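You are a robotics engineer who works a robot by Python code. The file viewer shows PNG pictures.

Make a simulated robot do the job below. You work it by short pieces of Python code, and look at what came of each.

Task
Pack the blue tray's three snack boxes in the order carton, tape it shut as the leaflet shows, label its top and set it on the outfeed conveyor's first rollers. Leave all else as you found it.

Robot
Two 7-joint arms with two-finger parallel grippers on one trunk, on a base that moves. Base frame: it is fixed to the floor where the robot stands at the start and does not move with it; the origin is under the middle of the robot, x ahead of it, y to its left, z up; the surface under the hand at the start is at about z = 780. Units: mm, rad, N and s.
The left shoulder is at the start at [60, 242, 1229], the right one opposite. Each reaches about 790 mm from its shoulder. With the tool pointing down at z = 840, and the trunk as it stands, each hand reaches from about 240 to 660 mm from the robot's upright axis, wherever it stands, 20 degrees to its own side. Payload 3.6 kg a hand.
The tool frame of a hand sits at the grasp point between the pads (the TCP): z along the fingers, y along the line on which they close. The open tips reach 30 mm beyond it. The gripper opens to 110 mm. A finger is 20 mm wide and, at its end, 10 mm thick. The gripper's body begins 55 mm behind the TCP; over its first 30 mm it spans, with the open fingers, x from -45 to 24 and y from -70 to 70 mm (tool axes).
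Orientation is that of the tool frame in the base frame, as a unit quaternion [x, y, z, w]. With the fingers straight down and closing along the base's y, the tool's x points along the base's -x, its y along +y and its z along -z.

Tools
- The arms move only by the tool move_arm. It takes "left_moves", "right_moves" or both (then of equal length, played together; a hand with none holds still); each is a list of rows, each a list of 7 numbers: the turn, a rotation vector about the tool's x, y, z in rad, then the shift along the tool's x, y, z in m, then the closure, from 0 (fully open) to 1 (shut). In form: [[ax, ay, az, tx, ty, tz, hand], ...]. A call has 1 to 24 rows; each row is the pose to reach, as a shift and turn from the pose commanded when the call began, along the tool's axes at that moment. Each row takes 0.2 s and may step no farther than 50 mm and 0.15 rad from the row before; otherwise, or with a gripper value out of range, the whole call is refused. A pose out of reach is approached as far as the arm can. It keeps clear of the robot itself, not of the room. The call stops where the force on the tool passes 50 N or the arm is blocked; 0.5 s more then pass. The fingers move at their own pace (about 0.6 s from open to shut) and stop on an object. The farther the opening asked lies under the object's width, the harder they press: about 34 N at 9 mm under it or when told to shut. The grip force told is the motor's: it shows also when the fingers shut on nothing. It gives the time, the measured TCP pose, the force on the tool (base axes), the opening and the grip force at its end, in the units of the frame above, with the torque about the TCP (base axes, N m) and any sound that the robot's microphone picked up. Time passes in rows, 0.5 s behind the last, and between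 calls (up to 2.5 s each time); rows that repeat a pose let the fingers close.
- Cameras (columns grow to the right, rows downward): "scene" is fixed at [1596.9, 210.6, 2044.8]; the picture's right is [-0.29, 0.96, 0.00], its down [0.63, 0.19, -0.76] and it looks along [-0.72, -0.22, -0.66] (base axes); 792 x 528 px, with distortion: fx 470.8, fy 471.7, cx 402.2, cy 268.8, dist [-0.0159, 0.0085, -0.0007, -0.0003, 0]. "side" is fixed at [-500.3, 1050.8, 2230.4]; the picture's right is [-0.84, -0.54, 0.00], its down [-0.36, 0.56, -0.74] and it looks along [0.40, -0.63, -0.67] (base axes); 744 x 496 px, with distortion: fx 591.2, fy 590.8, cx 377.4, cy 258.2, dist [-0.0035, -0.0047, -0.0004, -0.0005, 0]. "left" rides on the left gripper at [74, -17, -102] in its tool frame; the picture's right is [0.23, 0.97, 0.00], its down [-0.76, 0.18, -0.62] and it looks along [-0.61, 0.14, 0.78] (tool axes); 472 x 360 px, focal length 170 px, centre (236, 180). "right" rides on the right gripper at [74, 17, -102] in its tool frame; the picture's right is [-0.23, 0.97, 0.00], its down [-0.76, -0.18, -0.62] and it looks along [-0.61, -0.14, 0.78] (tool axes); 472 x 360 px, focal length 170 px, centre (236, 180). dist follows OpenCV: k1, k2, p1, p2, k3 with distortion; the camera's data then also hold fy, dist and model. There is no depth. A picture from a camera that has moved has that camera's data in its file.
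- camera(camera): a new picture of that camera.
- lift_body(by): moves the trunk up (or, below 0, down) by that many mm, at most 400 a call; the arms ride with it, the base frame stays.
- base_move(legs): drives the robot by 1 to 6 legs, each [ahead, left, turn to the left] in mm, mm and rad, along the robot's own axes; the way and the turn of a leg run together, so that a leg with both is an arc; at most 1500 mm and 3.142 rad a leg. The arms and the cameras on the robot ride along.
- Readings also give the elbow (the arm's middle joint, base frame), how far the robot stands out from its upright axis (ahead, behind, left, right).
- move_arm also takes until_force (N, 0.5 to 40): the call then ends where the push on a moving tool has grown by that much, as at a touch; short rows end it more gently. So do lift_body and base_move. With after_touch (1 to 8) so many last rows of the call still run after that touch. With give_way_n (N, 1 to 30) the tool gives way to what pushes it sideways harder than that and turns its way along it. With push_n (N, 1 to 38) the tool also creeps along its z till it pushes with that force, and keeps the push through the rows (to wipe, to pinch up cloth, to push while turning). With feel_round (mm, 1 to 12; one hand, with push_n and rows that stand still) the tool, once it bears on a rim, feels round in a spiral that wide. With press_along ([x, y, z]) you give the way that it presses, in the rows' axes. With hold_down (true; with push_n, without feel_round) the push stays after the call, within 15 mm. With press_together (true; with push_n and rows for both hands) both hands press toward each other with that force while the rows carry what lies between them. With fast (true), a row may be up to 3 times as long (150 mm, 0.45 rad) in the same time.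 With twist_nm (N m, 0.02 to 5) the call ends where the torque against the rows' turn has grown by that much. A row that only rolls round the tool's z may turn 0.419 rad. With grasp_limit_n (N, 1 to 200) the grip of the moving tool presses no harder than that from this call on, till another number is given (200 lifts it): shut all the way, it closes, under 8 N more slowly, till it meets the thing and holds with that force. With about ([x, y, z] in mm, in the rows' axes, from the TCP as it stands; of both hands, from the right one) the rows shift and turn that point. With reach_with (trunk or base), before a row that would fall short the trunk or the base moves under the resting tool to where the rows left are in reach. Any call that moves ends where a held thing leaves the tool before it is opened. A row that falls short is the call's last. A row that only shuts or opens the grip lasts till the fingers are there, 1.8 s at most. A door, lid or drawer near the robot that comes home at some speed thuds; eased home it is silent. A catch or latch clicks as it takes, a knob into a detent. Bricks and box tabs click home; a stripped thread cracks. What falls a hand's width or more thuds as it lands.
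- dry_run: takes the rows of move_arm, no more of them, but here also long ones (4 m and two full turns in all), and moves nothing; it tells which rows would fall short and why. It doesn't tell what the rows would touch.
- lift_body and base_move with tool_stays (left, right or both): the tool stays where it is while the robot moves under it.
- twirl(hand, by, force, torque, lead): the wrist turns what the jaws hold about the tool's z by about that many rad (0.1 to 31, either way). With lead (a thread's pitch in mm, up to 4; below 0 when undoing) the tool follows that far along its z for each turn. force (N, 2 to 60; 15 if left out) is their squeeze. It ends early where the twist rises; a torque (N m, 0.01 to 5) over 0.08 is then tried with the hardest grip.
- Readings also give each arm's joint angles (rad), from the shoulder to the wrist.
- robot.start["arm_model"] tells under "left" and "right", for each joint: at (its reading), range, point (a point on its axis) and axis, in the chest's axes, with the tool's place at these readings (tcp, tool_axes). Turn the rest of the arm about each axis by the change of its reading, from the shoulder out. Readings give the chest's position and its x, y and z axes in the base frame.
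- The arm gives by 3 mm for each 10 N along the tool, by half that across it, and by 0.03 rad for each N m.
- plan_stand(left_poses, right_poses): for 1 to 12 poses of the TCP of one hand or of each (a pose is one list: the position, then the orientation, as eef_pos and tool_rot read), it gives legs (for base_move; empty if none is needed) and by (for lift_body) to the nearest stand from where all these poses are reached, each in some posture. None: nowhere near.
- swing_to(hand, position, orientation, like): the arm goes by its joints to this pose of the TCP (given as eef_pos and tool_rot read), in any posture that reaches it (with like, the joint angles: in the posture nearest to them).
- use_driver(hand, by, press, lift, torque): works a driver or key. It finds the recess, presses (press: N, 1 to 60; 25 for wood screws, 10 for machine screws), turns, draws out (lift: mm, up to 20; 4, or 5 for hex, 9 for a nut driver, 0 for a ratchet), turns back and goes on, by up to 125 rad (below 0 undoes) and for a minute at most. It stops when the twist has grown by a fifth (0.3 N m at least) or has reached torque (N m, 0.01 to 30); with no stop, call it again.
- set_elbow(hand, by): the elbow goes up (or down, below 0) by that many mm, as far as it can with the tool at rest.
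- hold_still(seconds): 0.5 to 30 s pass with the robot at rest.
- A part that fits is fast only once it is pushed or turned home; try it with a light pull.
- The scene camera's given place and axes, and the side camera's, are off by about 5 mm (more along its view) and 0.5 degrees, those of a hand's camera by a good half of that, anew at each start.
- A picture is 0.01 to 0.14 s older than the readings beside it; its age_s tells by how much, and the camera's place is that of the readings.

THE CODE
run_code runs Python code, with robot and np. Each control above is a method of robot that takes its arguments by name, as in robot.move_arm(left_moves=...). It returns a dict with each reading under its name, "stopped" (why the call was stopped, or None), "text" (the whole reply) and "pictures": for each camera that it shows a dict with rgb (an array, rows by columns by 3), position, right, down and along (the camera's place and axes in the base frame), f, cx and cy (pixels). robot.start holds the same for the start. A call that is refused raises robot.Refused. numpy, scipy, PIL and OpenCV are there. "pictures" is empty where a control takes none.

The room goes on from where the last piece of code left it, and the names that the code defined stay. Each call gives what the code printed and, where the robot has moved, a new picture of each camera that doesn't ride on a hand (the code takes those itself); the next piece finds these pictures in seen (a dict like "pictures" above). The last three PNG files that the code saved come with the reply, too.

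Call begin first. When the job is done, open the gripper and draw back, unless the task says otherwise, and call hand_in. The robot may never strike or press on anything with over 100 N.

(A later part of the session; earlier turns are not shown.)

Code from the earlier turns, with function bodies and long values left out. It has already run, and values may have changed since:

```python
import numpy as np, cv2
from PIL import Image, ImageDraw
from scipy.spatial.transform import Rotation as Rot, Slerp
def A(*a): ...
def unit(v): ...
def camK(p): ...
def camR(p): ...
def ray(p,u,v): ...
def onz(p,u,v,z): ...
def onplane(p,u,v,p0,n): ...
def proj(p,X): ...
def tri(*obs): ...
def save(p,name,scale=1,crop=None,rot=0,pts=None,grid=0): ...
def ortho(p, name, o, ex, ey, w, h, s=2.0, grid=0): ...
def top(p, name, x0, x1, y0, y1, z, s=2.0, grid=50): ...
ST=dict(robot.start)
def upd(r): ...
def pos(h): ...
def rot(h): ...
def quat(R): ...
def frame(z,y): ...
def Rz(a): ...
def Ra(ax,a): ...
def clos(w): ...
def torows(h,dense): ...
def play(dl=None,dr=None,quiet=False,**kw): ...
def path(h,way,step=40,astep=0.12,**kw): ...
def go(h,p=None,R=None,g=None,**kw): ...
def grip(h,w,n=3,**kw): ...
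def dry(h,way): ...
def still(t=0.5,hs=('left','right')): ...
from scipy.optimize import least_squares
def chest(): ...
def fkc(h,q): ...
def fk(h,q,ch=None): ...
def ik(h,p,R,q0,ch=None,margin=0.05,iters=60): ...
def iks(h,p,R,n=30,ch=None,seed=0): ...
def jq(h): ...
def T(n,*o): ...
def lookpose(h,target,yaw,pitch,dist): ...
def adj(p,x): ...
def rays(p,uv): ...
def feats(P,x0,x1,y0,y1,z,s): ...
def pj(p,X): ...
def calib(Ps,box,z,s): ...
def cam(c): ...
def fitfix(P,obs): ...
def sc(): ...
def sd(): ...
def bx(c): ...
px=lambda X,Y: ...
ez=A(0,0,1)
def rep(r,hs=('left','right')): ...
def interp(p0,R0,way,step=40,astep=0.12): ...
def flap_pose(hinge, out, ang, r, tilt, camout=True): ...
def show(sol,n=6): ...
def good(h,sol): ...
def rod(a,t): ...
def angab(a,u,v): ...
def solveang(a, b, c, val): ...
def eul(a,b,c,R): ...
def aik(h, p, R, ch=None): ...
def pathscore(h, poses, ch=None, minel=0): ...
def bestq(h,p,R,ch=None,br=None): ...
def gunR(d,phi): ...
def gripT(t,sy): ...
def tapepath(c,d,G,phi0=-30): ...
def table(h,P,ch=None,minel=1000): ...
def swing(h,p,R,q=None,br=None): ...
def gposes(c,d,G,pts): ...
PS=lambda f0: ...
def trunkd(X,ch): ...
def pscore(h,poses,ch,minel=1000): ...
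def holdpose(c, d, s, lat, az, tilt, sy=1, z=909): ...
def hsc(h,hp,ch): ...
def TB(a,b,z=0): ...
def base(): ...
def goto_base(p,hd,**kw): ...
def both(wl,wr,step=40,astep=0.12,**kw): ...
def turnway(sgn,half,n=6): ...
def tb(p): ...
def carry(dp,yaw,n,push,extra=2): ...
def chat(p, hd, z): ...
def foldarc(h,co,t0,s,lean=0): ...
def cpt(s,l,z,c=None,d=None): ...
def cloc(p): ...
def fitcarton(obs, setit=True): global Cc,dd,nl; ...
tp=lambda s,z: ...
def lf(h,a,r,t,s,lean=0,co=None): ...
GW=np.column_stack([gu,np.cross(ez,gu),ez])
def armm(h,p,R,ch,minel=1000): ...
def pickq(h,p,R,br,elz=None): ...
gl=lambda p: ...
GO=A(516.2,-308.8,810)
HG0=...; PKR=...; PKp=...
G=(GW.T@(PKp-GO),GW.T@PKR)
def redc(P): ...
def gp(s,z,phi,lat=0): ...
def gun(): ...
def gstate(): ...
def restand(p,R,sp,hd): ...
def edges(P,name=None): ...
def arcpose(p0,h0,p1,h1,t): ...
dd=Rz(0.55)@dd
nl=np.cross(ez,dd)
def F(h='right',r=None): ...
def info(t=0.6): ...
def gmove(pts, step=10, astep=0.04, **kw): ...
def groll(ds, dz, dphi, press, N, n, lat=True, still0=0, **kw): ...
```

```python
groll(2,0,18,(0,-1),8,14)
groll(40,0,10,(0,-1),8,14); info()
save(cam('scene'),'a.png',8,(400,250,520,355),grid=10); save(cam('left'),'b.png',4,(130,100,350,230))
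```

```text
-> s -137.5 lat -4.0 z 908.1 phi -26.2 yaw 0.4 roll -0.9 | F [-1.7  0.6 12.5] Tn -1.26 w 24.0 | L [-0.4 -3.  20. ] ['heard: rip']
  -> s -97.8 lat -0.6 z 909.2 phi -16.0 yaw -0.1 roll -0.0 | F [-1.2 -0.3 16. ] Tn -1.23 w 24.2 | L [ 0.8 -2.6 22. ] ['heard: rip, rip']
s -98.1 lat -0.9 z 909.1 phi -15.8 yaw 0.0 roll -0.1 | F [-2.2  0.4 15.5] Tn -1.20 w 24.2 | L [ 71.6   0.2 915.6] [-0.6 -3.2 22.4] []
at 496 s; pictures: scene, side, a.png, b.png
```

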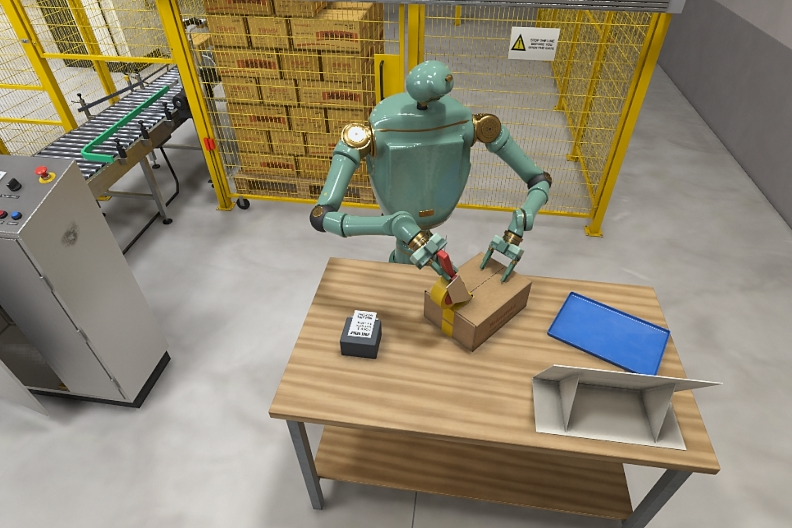

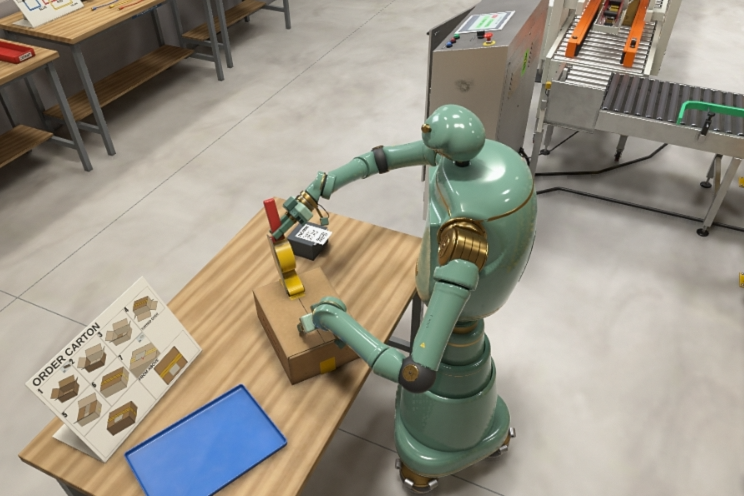

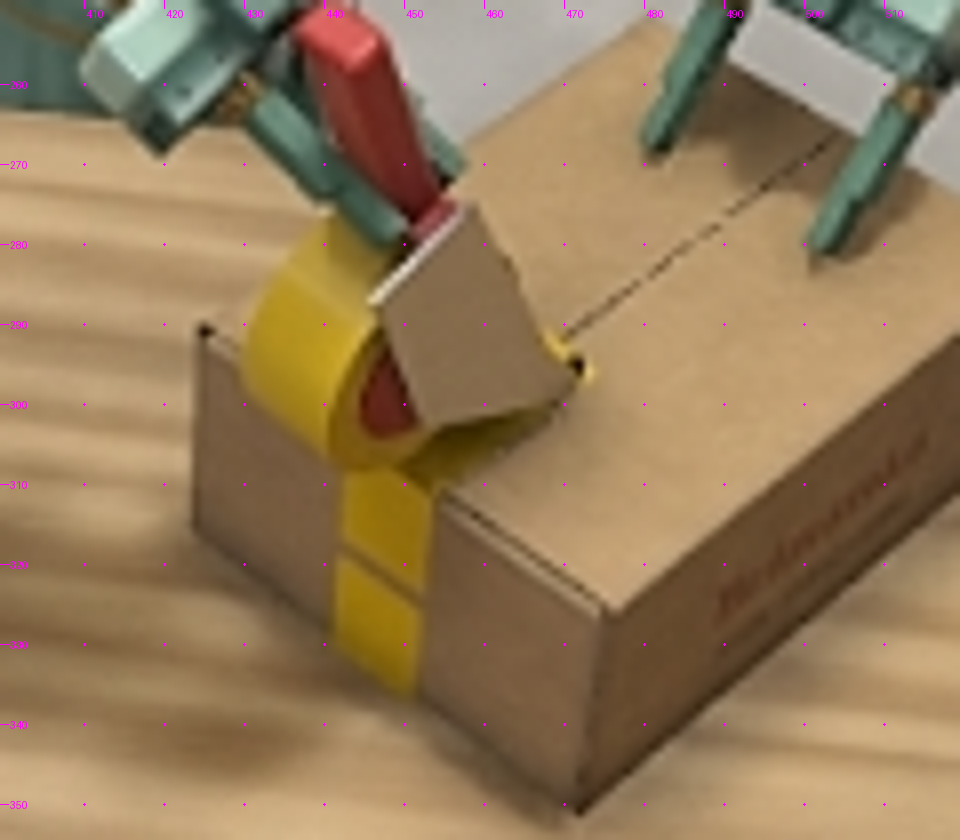

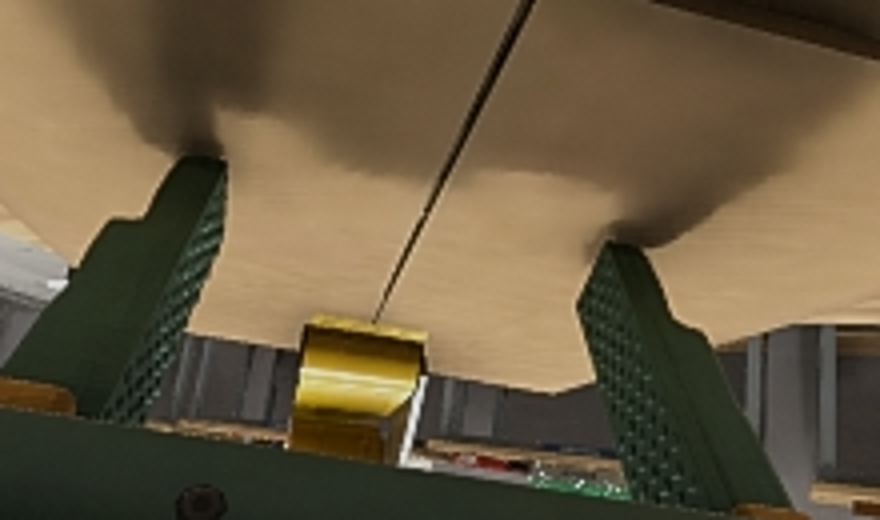

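```python
edges(cam('right'),'a.png')
groll(0,0,0,(0,-1),3,10); info()
edges(cam('right'),'b.png')
```

```text
-> s -101.8 lat 1.8 z 910.9 phi -14.4 yaw 0.0 roll 0.9 | F [ 0.2 -1.   5. ] Tn -0.48 w 24.1 | L [-0.1 -1.7 23.4] ['heard: rip']
s -101.9 lat 1.6 z 911.5 phi -14.4 yaw -0.1 roll 0.9 | F [0.6 0.5 4. ] Tn -0.48 w 24.2 | L [ 71.6   0.2 915.5] [ 0.3 -1.7 23.6] []
at 501 s; pictures: scene, side, a.png, b.png
```

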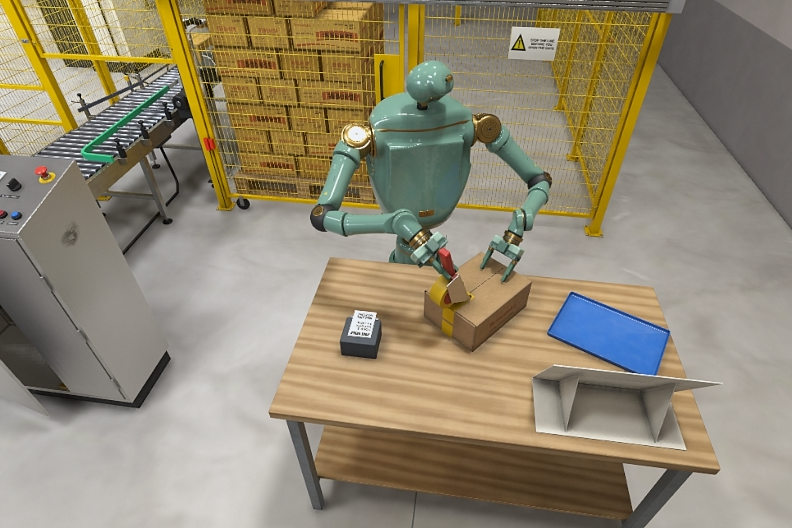

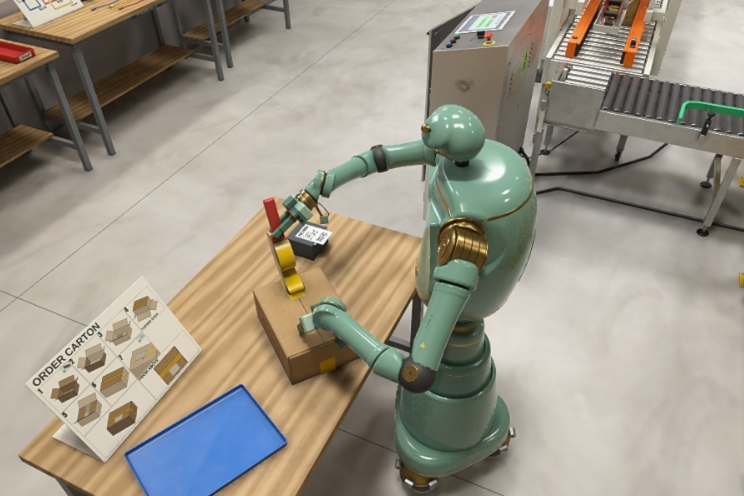

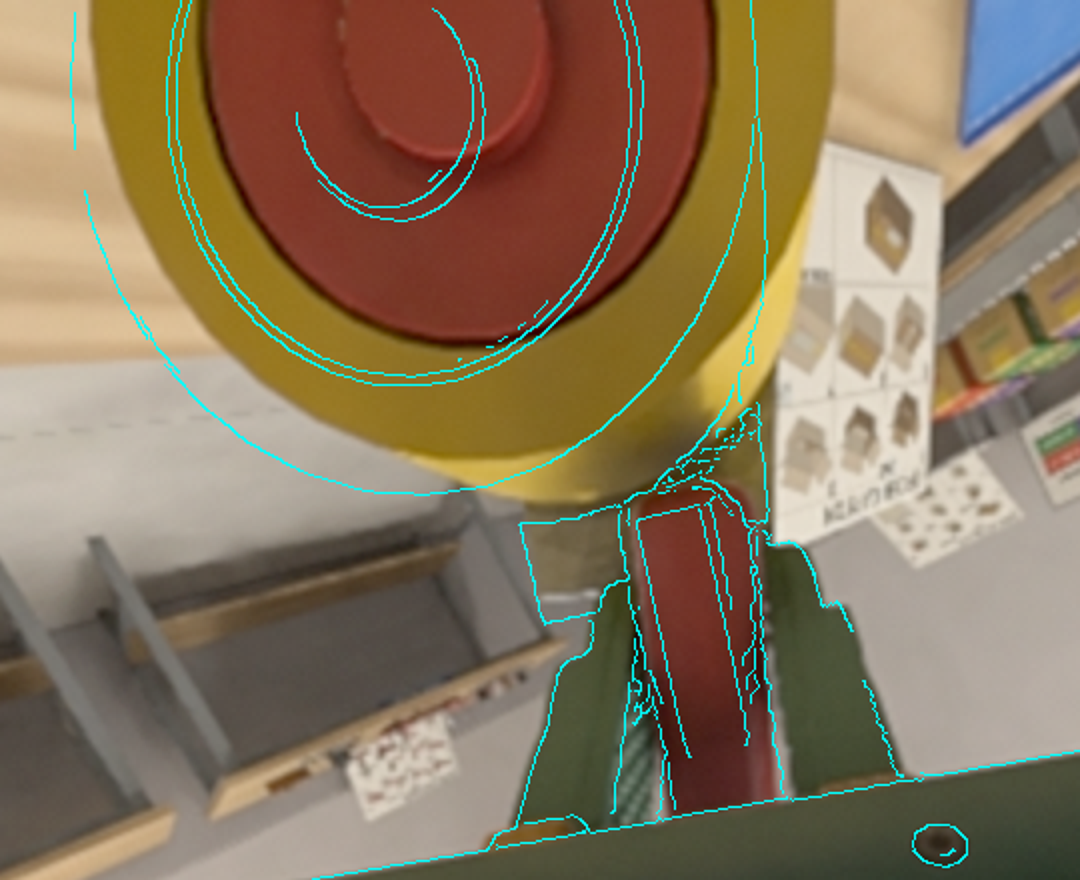

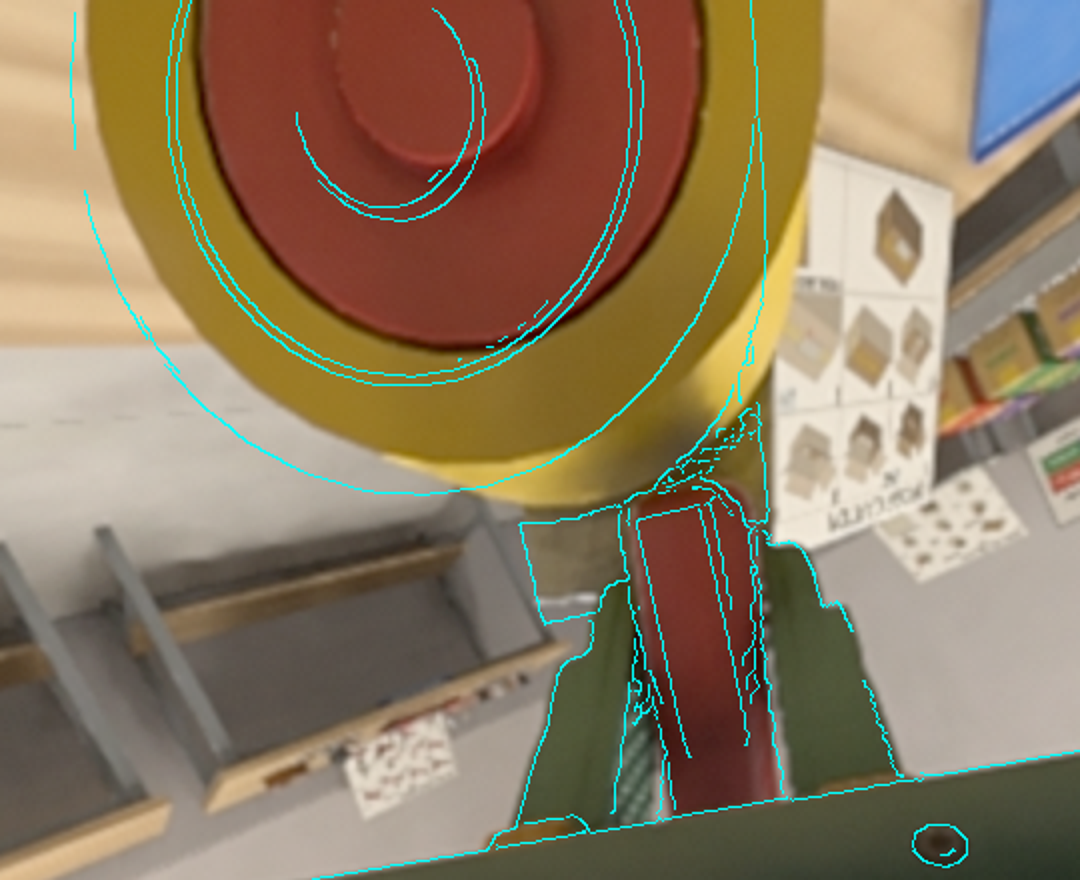

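```python
from scipy.ndimage import map_coordinates, gaussian_filter
# camera in the tool frame
def camtool(P,p,R):
    q=dict(P); q['position']=R.T@(A(P['position'])-p)
    for k in('right','down','along'): q[k]=R.T@A(P[k])
    return q
CT=camtool(HG0,PKp,PKR)
G0=(GW.T@(PKp-GO),GW.T@PKR)
def g2t(X,Gx): return (np.atleast_2d(X)-Gx[0])@Gx[1]
def back(u,v,w):
    o,d=ray(CT,u,v); o=G0[0]+G0[1]@o; d=G0[1]@d; return o+d*(w-o[2])/d[2]
def edgepts(P,uv,nrm,rng,kind):
    im=gaussian_filter(P['rgb'].astype(float),(0.6,0.6,0)); t=np.arange(-rng,rng+.01,0.25); out=[]
    for p,n in zip(uv,nrm):
        pts=p[None]+t[:,None]*n[None]
        if pts.min()<1: out.append(np.nan); continue
        c=np.stack([map_coordinates(im[...,k],[pts[:,1],pts[:,0]],order=1) for k in range(3)],1)+8
        if kind=='ry': f=c[:,1]/c[:,0]; g=np.gradient(f)      # red -> yellow
        else: f=c[:,2]/c[:,0]; g=np.gradient(f)               # yellow -> background
        out.append(t[np.argmax(g)] if g.max()>0.008 else np.nan)
    return np.array(out)
def ring(c,r,w,a): return np.c_[c[0]+r*np.cos(a),c[1]+r*np.sin(a),np.full(len(a),w)]
def obsring(P,Gx,c,r,w,a,rng,kind):
    uv=pj(CT,g2t(ring(c,r,w,a),Gx)); n=pj(CT,g2t(ring(c,r+1,w,a),Gx))-uv; n/=np.linalg.norm(n,axis=1)[:,None]
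    t=edgepts(P,uv,n,rng,kind); ok=~np.isnan(t); return (uv+t[:,None]*n)[ok]
a1=np.radians(np.arange(70,291,6.)); a2=np.radians(np.arange(85,165,5.))
o1=obsring(HG0,G0,(-106,58),38,24,a1,6,'ry'); X=np.array([back(u,v,24) for u,v in o1])
f=least_squares(lambda x:np.hypot(X[:,0]-x[0],X[:,1]-x[1])-x[2],[-106,58,38],loss='soft_l1',f_scale=.3); RC=f.x; print(RC,np.abs(f.fun).max())
o2=obsring(HG0,G0,RC[:2],55,24,a2,6,'yb'); X=np.array([back(u,v,24) for u,v in o2]); RO=np.median(np.hypot(X[:,0]-RC[0],X[:,1]-RC[1])); print(RO,len(o2))
PCo=back(195.5,155,-23.5); print(PCo)
def mkG(x):
    Q=Rot.from_rotvec(np.radians(x[3:])).as_matrix()   # gun turned about the grip point, in gun axes
    return (G0[0]-x[:3],Q.T@G0[1])
def fitgun(P,x0,extra=None):
    x=np.array(x0,float)
    for rng in(12,6,3):
        Gx=mkG(x); oa=obsring(P,Gx,RC[:2],RC[2],24,a1,rng,'ry'); ob=obsring(P,Gx,RC[:2],RO,24,a2,rng,'yb')
        def res(x):
            Gx=mkG(x); out=[]
            for o,r in((oa,RC[2]),(ob,RO)):
                O,D=rays(CT,o); O=Gx[0]+Gx[1]@O; D=D@Gx[1].T; X=O+D*((24-O[2])/D[:,2])[:,None]
                out.append((np.hypot(X[:,0]-RC[0],X[:,1]-RC[1])-r)/0.25)
            if extra: out.append(extra(Gx))
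            return np.r_[np.concatenate(out),x[:3]/A(3,0.7,1.5),x[3:]/A(2,4,10)]
        r=least_squares(res,x,loss='soft_l1',f_scale=1.5); x=r.x
    print('fit',x.round(1),'rms',np.sqrt(np.median(r.fun[:-6]**2)).round(2)*0.25,len(oa),len(ob)); return x
print(fitgun(HG0,np.zeros(6)))
P=cam('right'); xg=fitgun(P,[0,0,0,0,0,-6]); Gkeep=G; G=mkG(xg); print(gstate())
S=cam('scene'); L=cam('left'); o,R=gun()
pts=[o+R@A(0,0,w) for w in(-25,25)]+[o+R@A(-181,72,-24),o+R@A(-295,30,0)]
save(S,'a.png',8,(400,240,520,345),pts=pts); save(L,'b.png',8,(170,150,280,230),pts=pts)
```

```text
[-103.809   56.797   37.826] 0.28518284235610025
55.705918034572264 16
[-180.309   69.487  -23.5  ]
fit [-0.5 -0.   0.6 -1.2 -0.8 -0.5] rms 0.15 34 16
[-0.465 -0.008  0.622 -1.183 -0.791 -0.491]
fit [ 0.8 -0.  -4.   1.4 -4.4 -6. ] rms 0.195 33 16
s -82.7 lat 11.9 z 919.8 phi -20.5 yaw -0.1 roll 5.5
at 504 s; pictures: a.png, b.png
```

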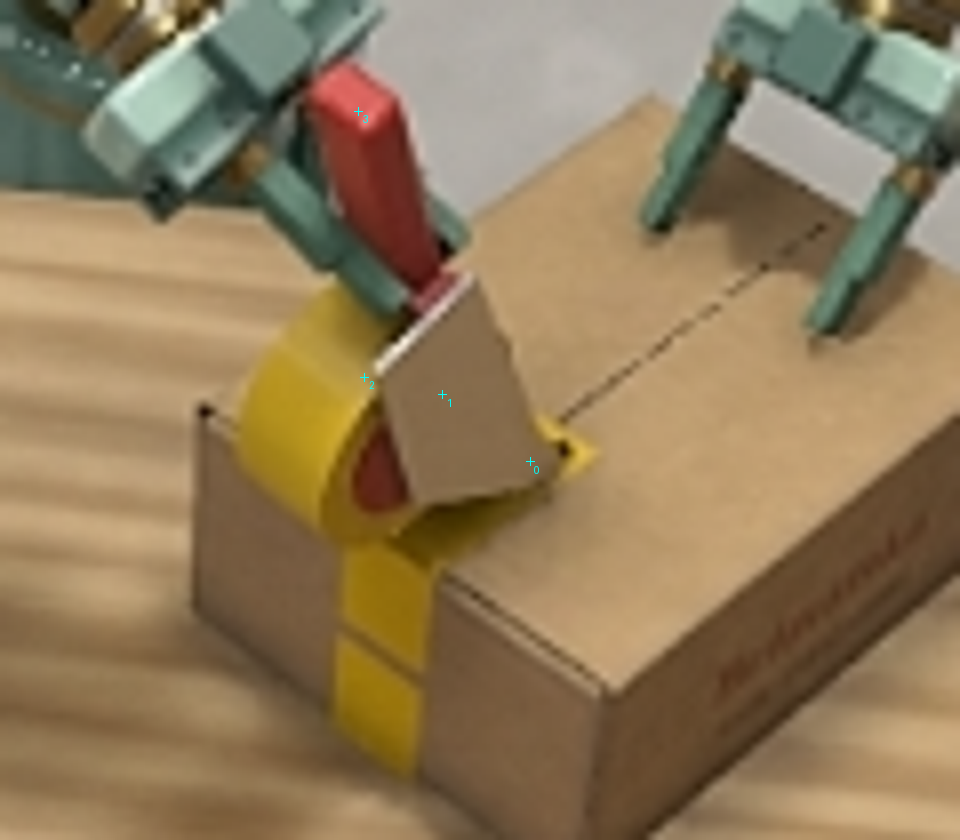

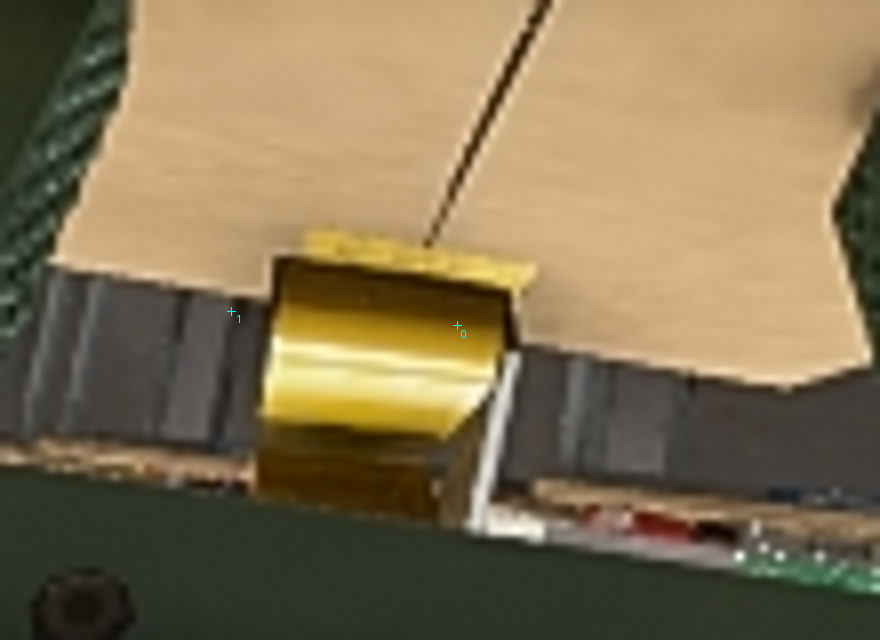

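```python
def rollerextra(L,e1,e2):
    p,R=pos('right'),rot('right')
    def ex_(Gx):
        X=p+g2t([[0,0,25.5],[0,0,-25.5]],Gx)@R.T
        return ((proj(L,X)-np.array([e1,e2]))/A(0.5,1.2)).ravel()
    return ex_
xg=fitgun(P,[0,0,0,0,0,-6],rollerextra(L,(203,188.9),(233.5,192))); G=mkG(xg); print(gstate())
print('tape end',cloc(onz(L,207.7,178.3,910)),cloc(onz(L,237,182.5,910)),cloc(onz(S,474.5,296.3,910)))
o,R=gun(); pts=[o+R@A(0,0,w) for w in(-25,25)]+[o+R@A(-181,70,-24),o+R@A(-295,30,0)]
save(S,'a.png',8,(400,240,520,345),pts=pts); save(L,'b.png',8,(170,150,280,230),pts=pts)
```

```text
fit [ 1.   0.3 -3.7  3.1 -2.5 -5.6] rms 0.3025 34 16
s -84.5 lat 4.4 z 918.6 phi -20.0 yaw 2.2 roll 4.2
tape end [-42.091  23.022 910.   ] [-36.663 -22.782 910.   ] [-51.569 -26.306 910.   ]
at 504 s; pictures: a.png, b.png
```

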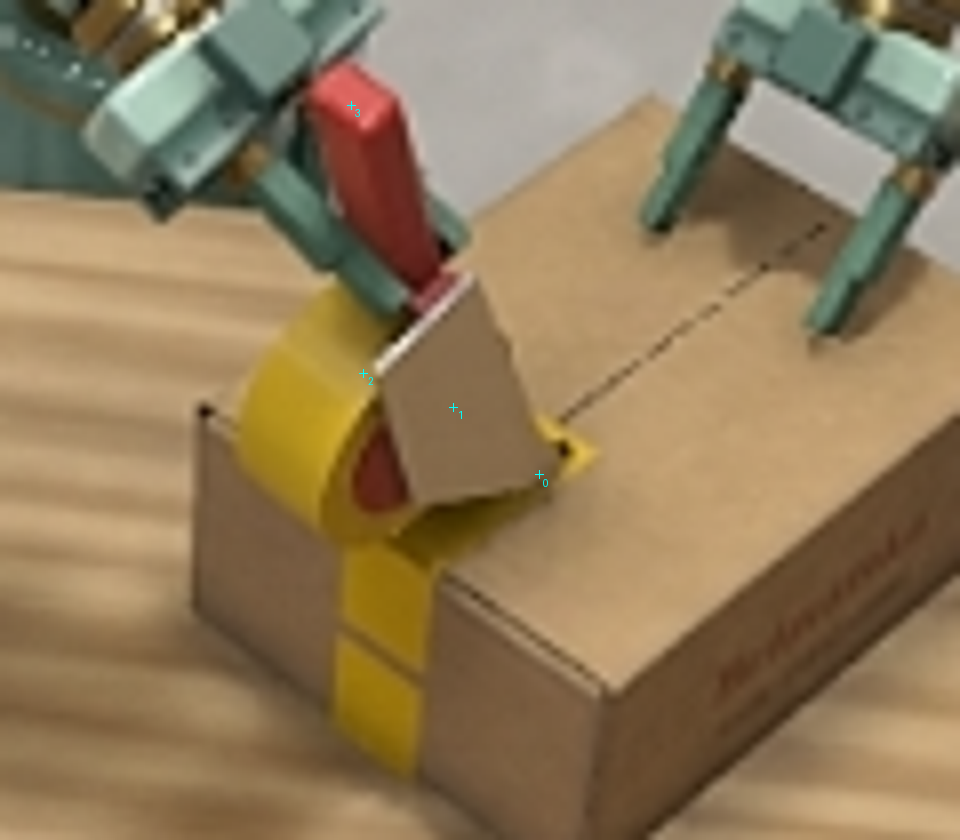

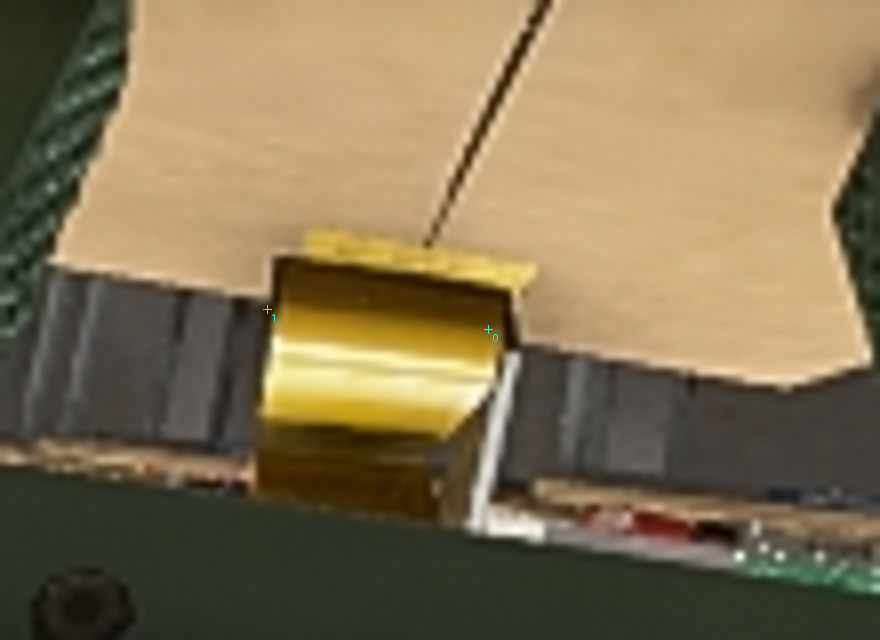

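```python
G=mkG(A(0,0,0,0,0,-8)); print(gstate())
def look(name='a.png'):
    S=cam('scene'); L=cam('left'); W=Image.new('RGB',(1400,1060))
    save(S,'t1.png',6,(410,230,540,345)); save(L,'t2.png',4,(150,110,305,240)); W.paste(Image.open('t1.png'),(0,0)); W.paste(Image.open('t2.png'),(780,0))
    Rr=cam('right'); W.paste(Image.fromarray(edges(Rr)),(820,560)); W.crop((0,0,1400,1000)).save(name); return S,L,Rr
groll(25,0,10,(0,-1),4,12)
groll(25,0,10,(0,-1),4,12)
S,L,Rr=look()
```

```text
s -76.9 lat 1.5 z 924.2 phi -22.4 yaw -0.1 roll 0.9
  -> s -51.3 lat 0.5 z 926.0 phi -12.5 yaw 0.0 roll -0.3 | F [-1.3  0.7 11. ] Tn -0.47 w 22.8 | L [ 0.4 -1.9 22.8] ['heard: rip']
  -> s -27.9 lat 1.2 z 920.9 phi -1.9 yaw 0.1 roll 0.4 | F [-0.9 -0.   5.7] Tn -0.04 w 21.8 | L [ 0.5 -1.8 23. ] ['heard: rip']
at 512 s; pictures: scene, side, t1.png, t2.png, a.png
```

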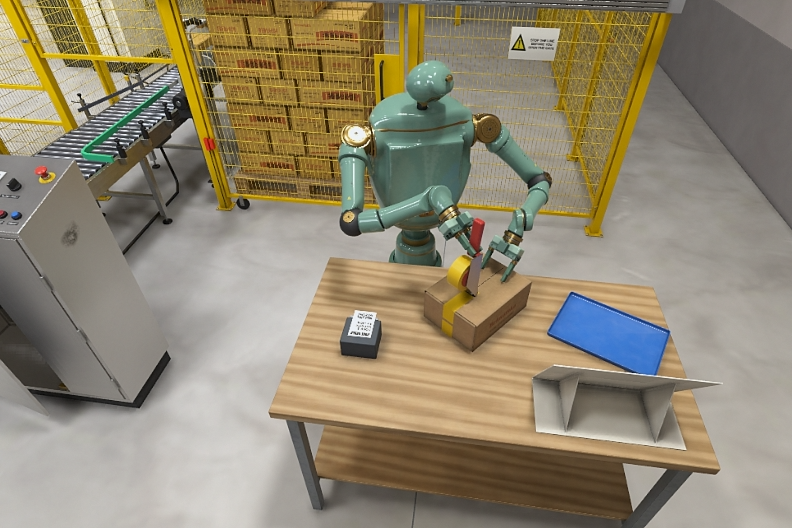

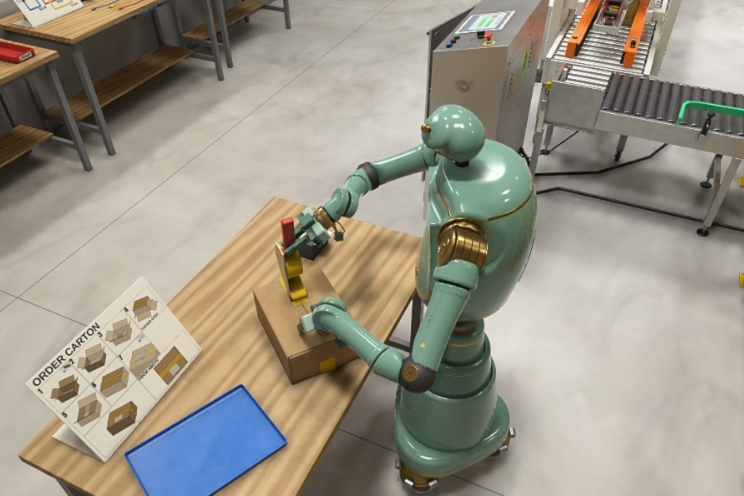

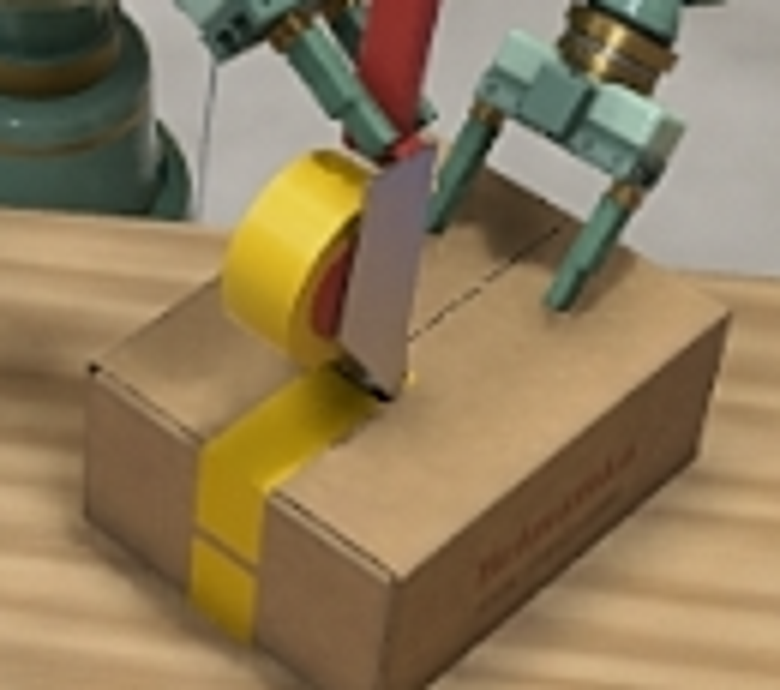

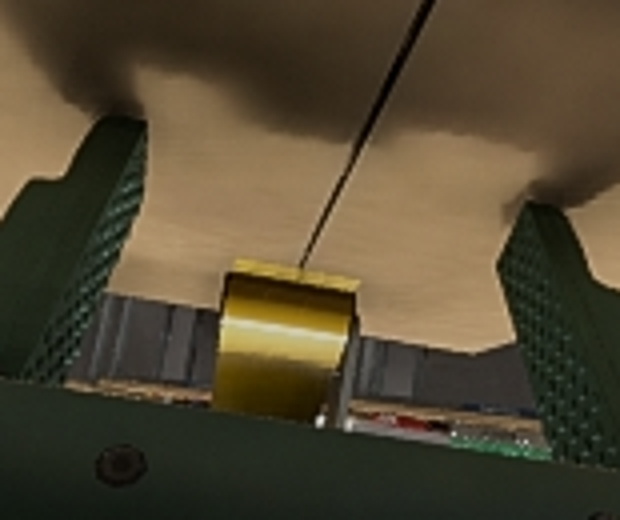

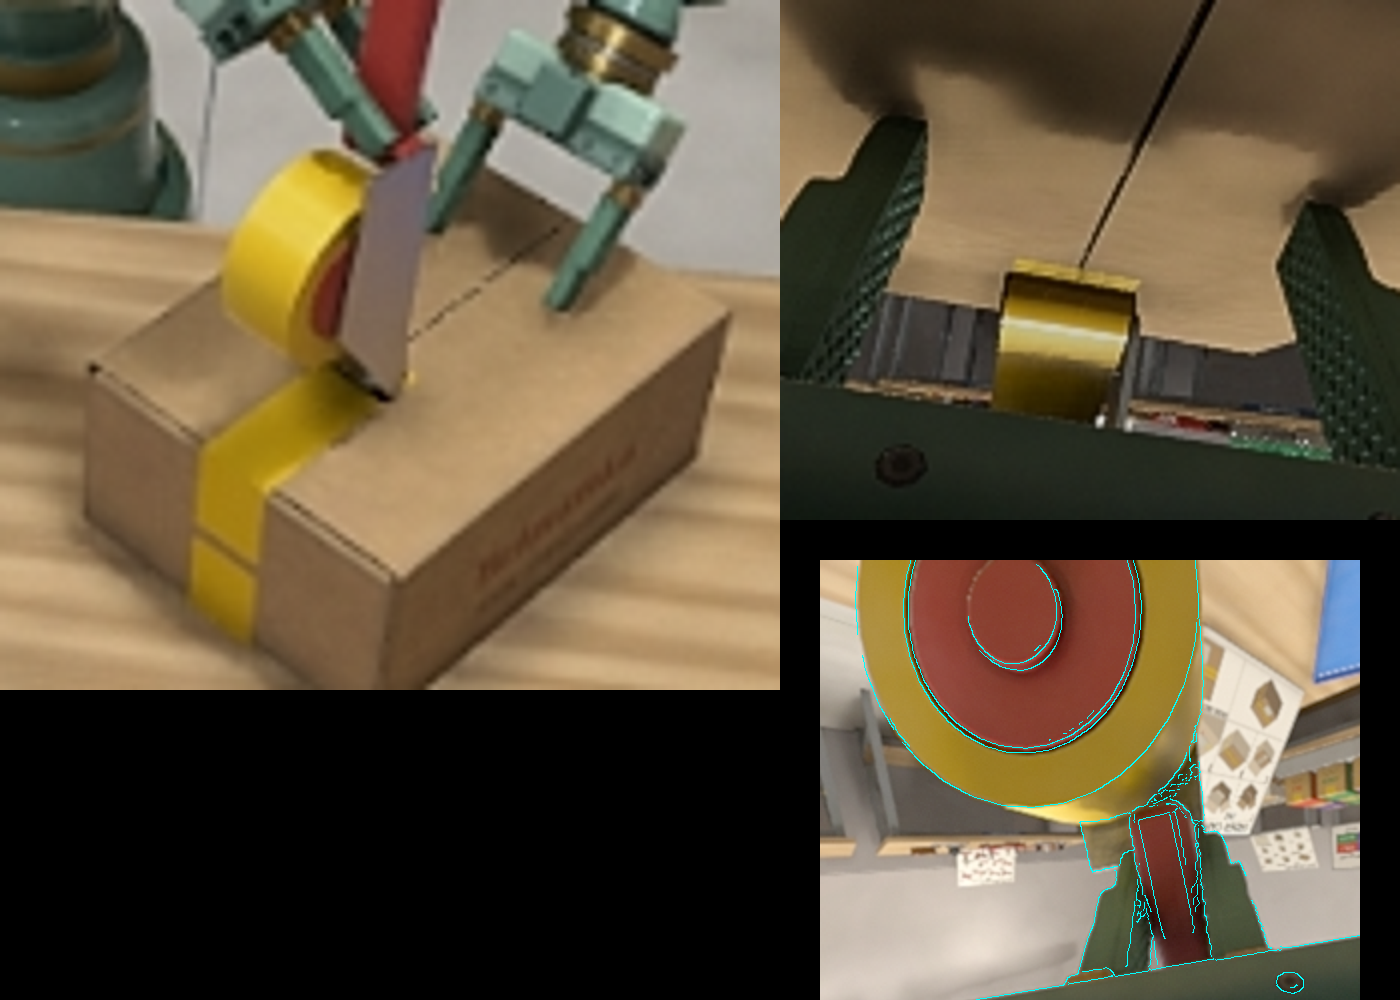

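```python
G=G0; print(gstate())
def im_(P,scale,crop):
    im=Image.fromarray(P['rgb']).crop(crop); return im.resize((int(im.width*scale),int(im.height*scale)),Image.BICUBIC)
def look(name='a.png',lc=(130,80,335,240),ls=3):
    S=cam('scene'); L=cam('left'); W=Image.new('RGB',(1400,940))
    W.paste(im_(S,6,(410,210,540,360)),(0,0)); W.paste(im_(L,ls,lc),(780,0))
    Rr=cam('right'); W.paste(Image.fromarray(edges(Rr)),(820,500)); W.save(name); return S,L,Rr
groll(40,0,2,(0,-1),6,14)
groll(38,0,2,(0,-1),6,14); info()
S,L,Rr=look()
```

```text
s -55.8 lat 1.2 z 917.8 phi 6.1 yaw 0.1 roll 0.4
  -> s -17.5 lat 0.2 z 920.9 phi 8.6 yaw -0.2 roll -0.1 | F [-0.4  0.1  7.6] Tn -0.05 w 21.8 | L [-0.1 -1.  22.8] ['heard: rip']
  -> s 21.1 lat -0.4 z 921.1 phi 10.4 yaw 0.1 roll 0.1 | F [-0.1 -0.   6.2] Tn -0.07 w 21.8 | L [-0.  -0.6 22.2] ['heard: rip, rip']
s 21.2 lat -0.6 z 921.1 phi 10.3 yaw 0.2 roll 0.0 | F [0.2 0.2 6.8] Tn -0.16 w 21.8 | L [ 71.6   0.2 915.5] [ 0.2 -1.4 22.5] []
at 521 s; pictures: scene, side, a.png
```

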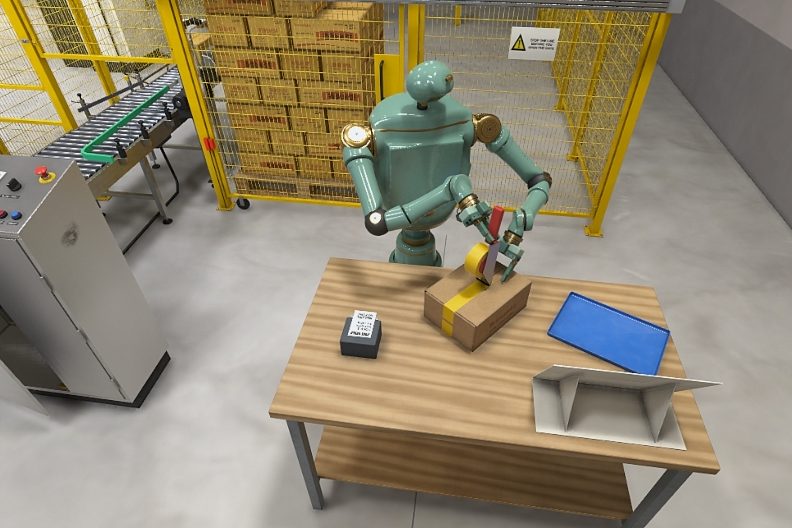

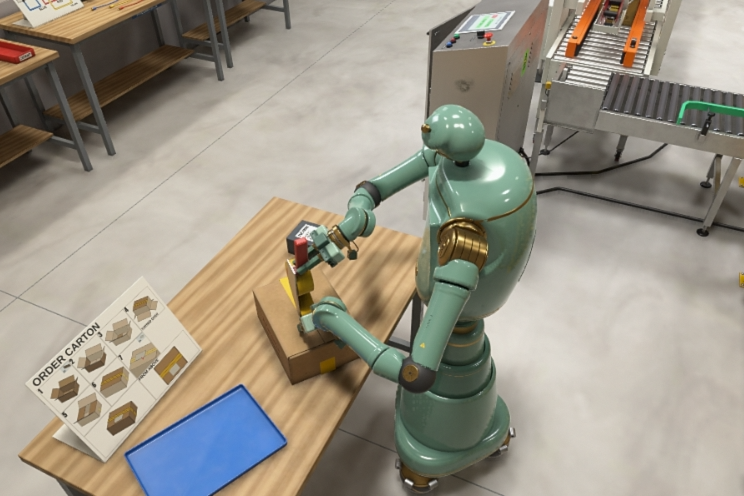

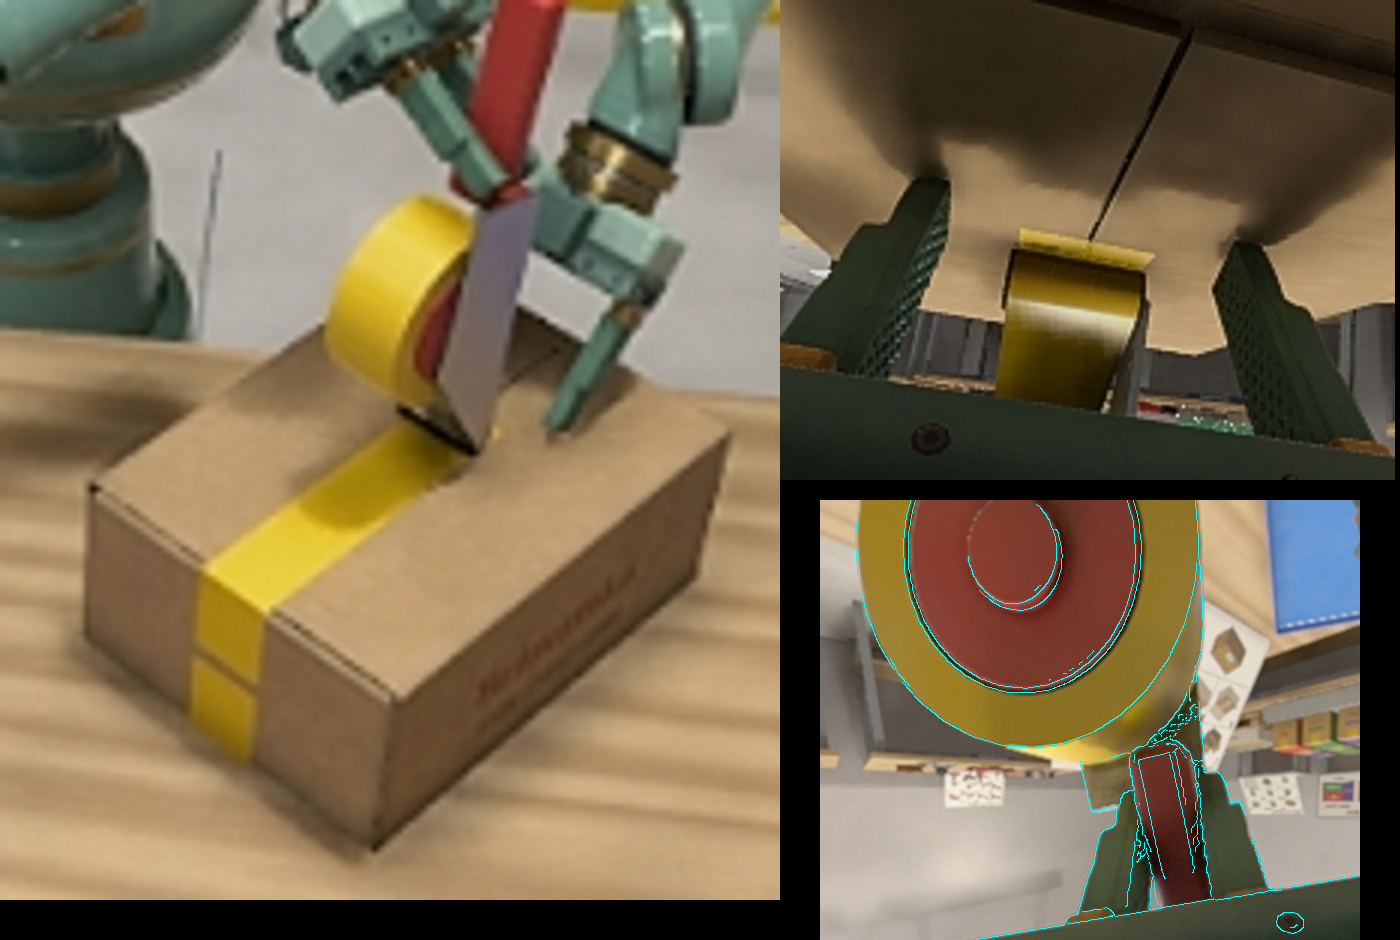

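```python
groll(0,0,0,(0,-1),10,6); info()
go('left',pos('left')+ez*12,step=3); info()
S,L,Rr=look()
```

```text
-> s 21.9 lat 0.1 z 919.6 phi 10.3 yaw -0.3 roll -0.1 | F [-0.1  0.6  9.3] Tn -0.10 w 21.8 | L [ 0.  -2.3 23.6] []
s 21.9 lat 0.1 z 919.6 phi 10.3 yaw -0.3 roll -0.1 | F [0.4 0.8 9.2] Tn -0.12 w 21.8 | L [ 71.7   0.3 915.5] [-0.8 -2.3 21.7] []
L p [290.1 172.1 940.6] F [-0.2  0.1  0.5] T [0.02 0.01 0.01] w 84.0 g 0.0 el [ -97.7  273.1 1082.7]
s 21.8 lat 0.3 z 919.6 phi 10.3 yaw -0.1 roll 0.0 | F [-0.4  0.8 12.4] Tn -0.08 w 21.8 | L [ 71.    0.2 916.9] [-0.1 -0.4  0.2] []
at 528 s; pictures: scene, side, a.png
```

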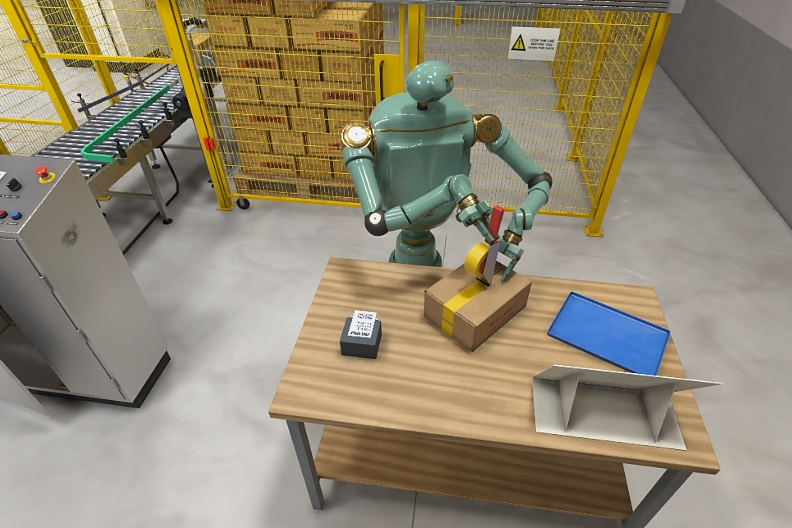

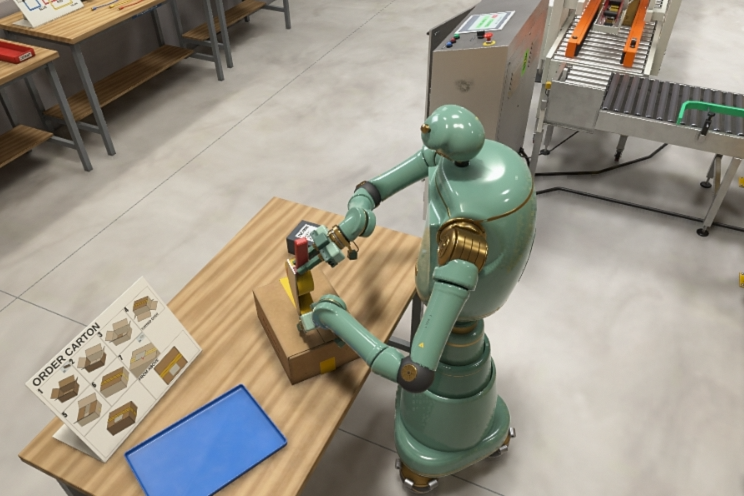

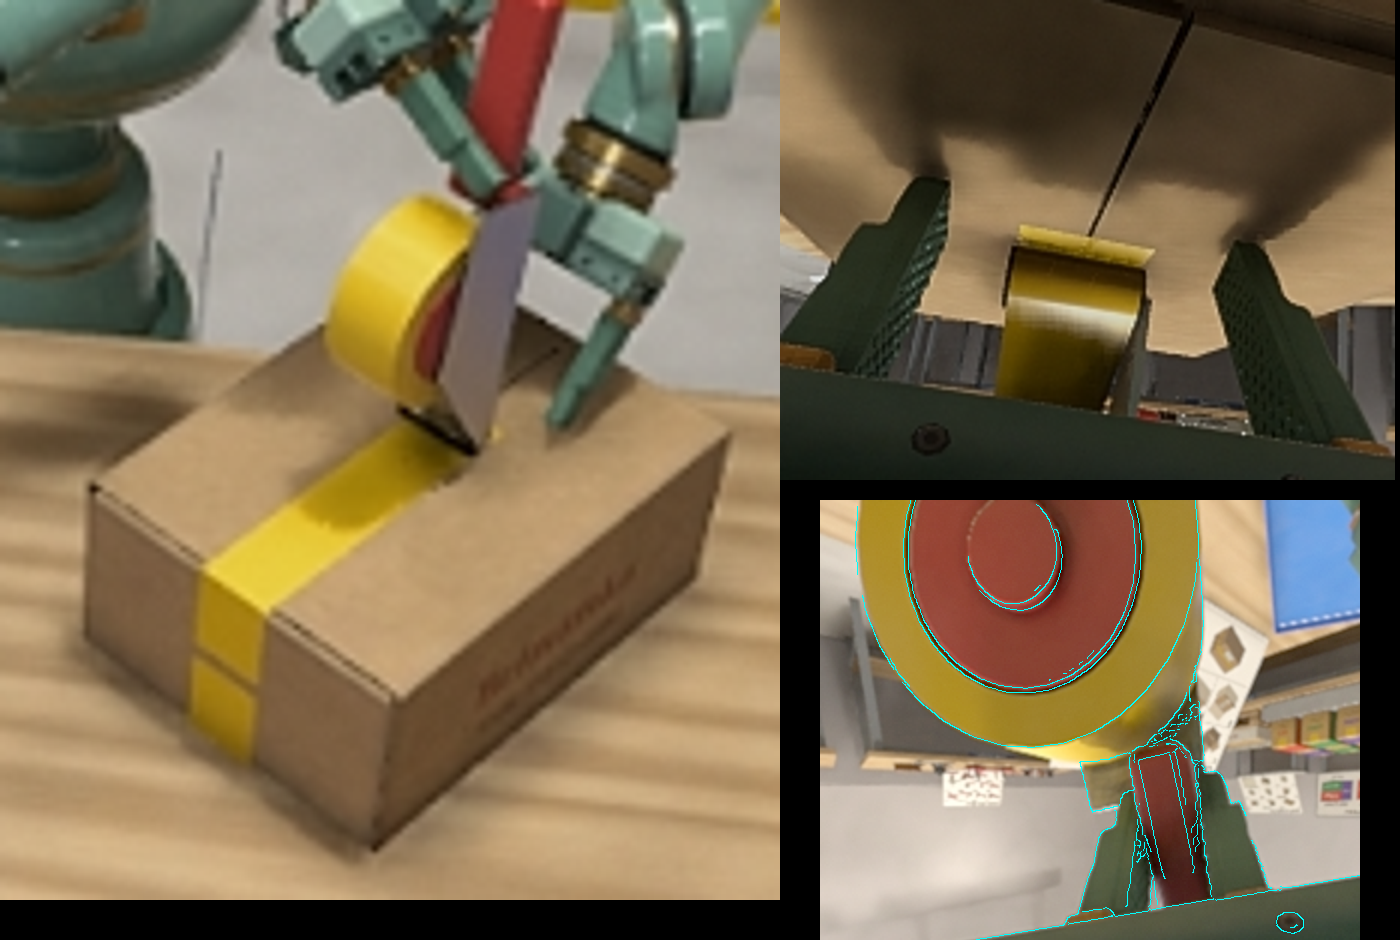

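```python
park=A(*base()[:2],0)+Rz(29.7)@A(380,360,1090)
way=[(pos('left')+ez*30+dd*30,None,None),(pos('left')+ez*100+dd*110,None,None),(park,None,clos(30))]
r=dry('left',way)
path('left',way)
groll(0,0,0,(0,-1),5,8); info()
r=upd(robot.lift_body(by=1345-ST['chest position'][2],tool_stays='right')); rep(r,'right'); info(); print(ST['chest position'],jq('right'))
```

```text
dry: every row is in reach
L p [ 148.8  302.2 1090.5] F [0.2 0.9 0. ] T [-0.01 -0.02 -0.01] w 55.5 g 0.2 el [-215.1  306.6 1349.1]
  -> s 20.9 lat -1.0 z 920.3 phi 10.1 yaw -0.4 roll -0.1 | F [0.4 0.8 4.8] Tn -0.23 w 21.8 | L [-0.4  0.3 -0.4] []
s 20.9 lat -1.0 z 920.3 phi 10.1 yaw -0.4 roll -0.1 | F [0.7 0.  5.6] Tn -0.18 w 21.8 | L [ 258.   -42.9 1067. ] [-0.1  0.  -0.3] []
R p [ 341.6  136.  1120.9] F [-0.5  0.5  4.4] T [ 0.19  0.06 -0.01] w 21.8 g 34.0 el [ 367.6 -254.3 1163.6]
s 20.8 lat -0.7 z 920.0 phi 10.2 yaw -0.2 roll 0.0 | F [ 0.7 -0.5  8.2] Tn -0.17 w 21.8 | L [ 258.9  -44.2 1128.5] [ 0.1 -0.2 -0.1] []
[12.4, -191.8, 1343.0] [ 0.984  0.058 -1.377  1.77   0.483 -1.588  1.41 ]
at 537 s; pictures: scene, side
```

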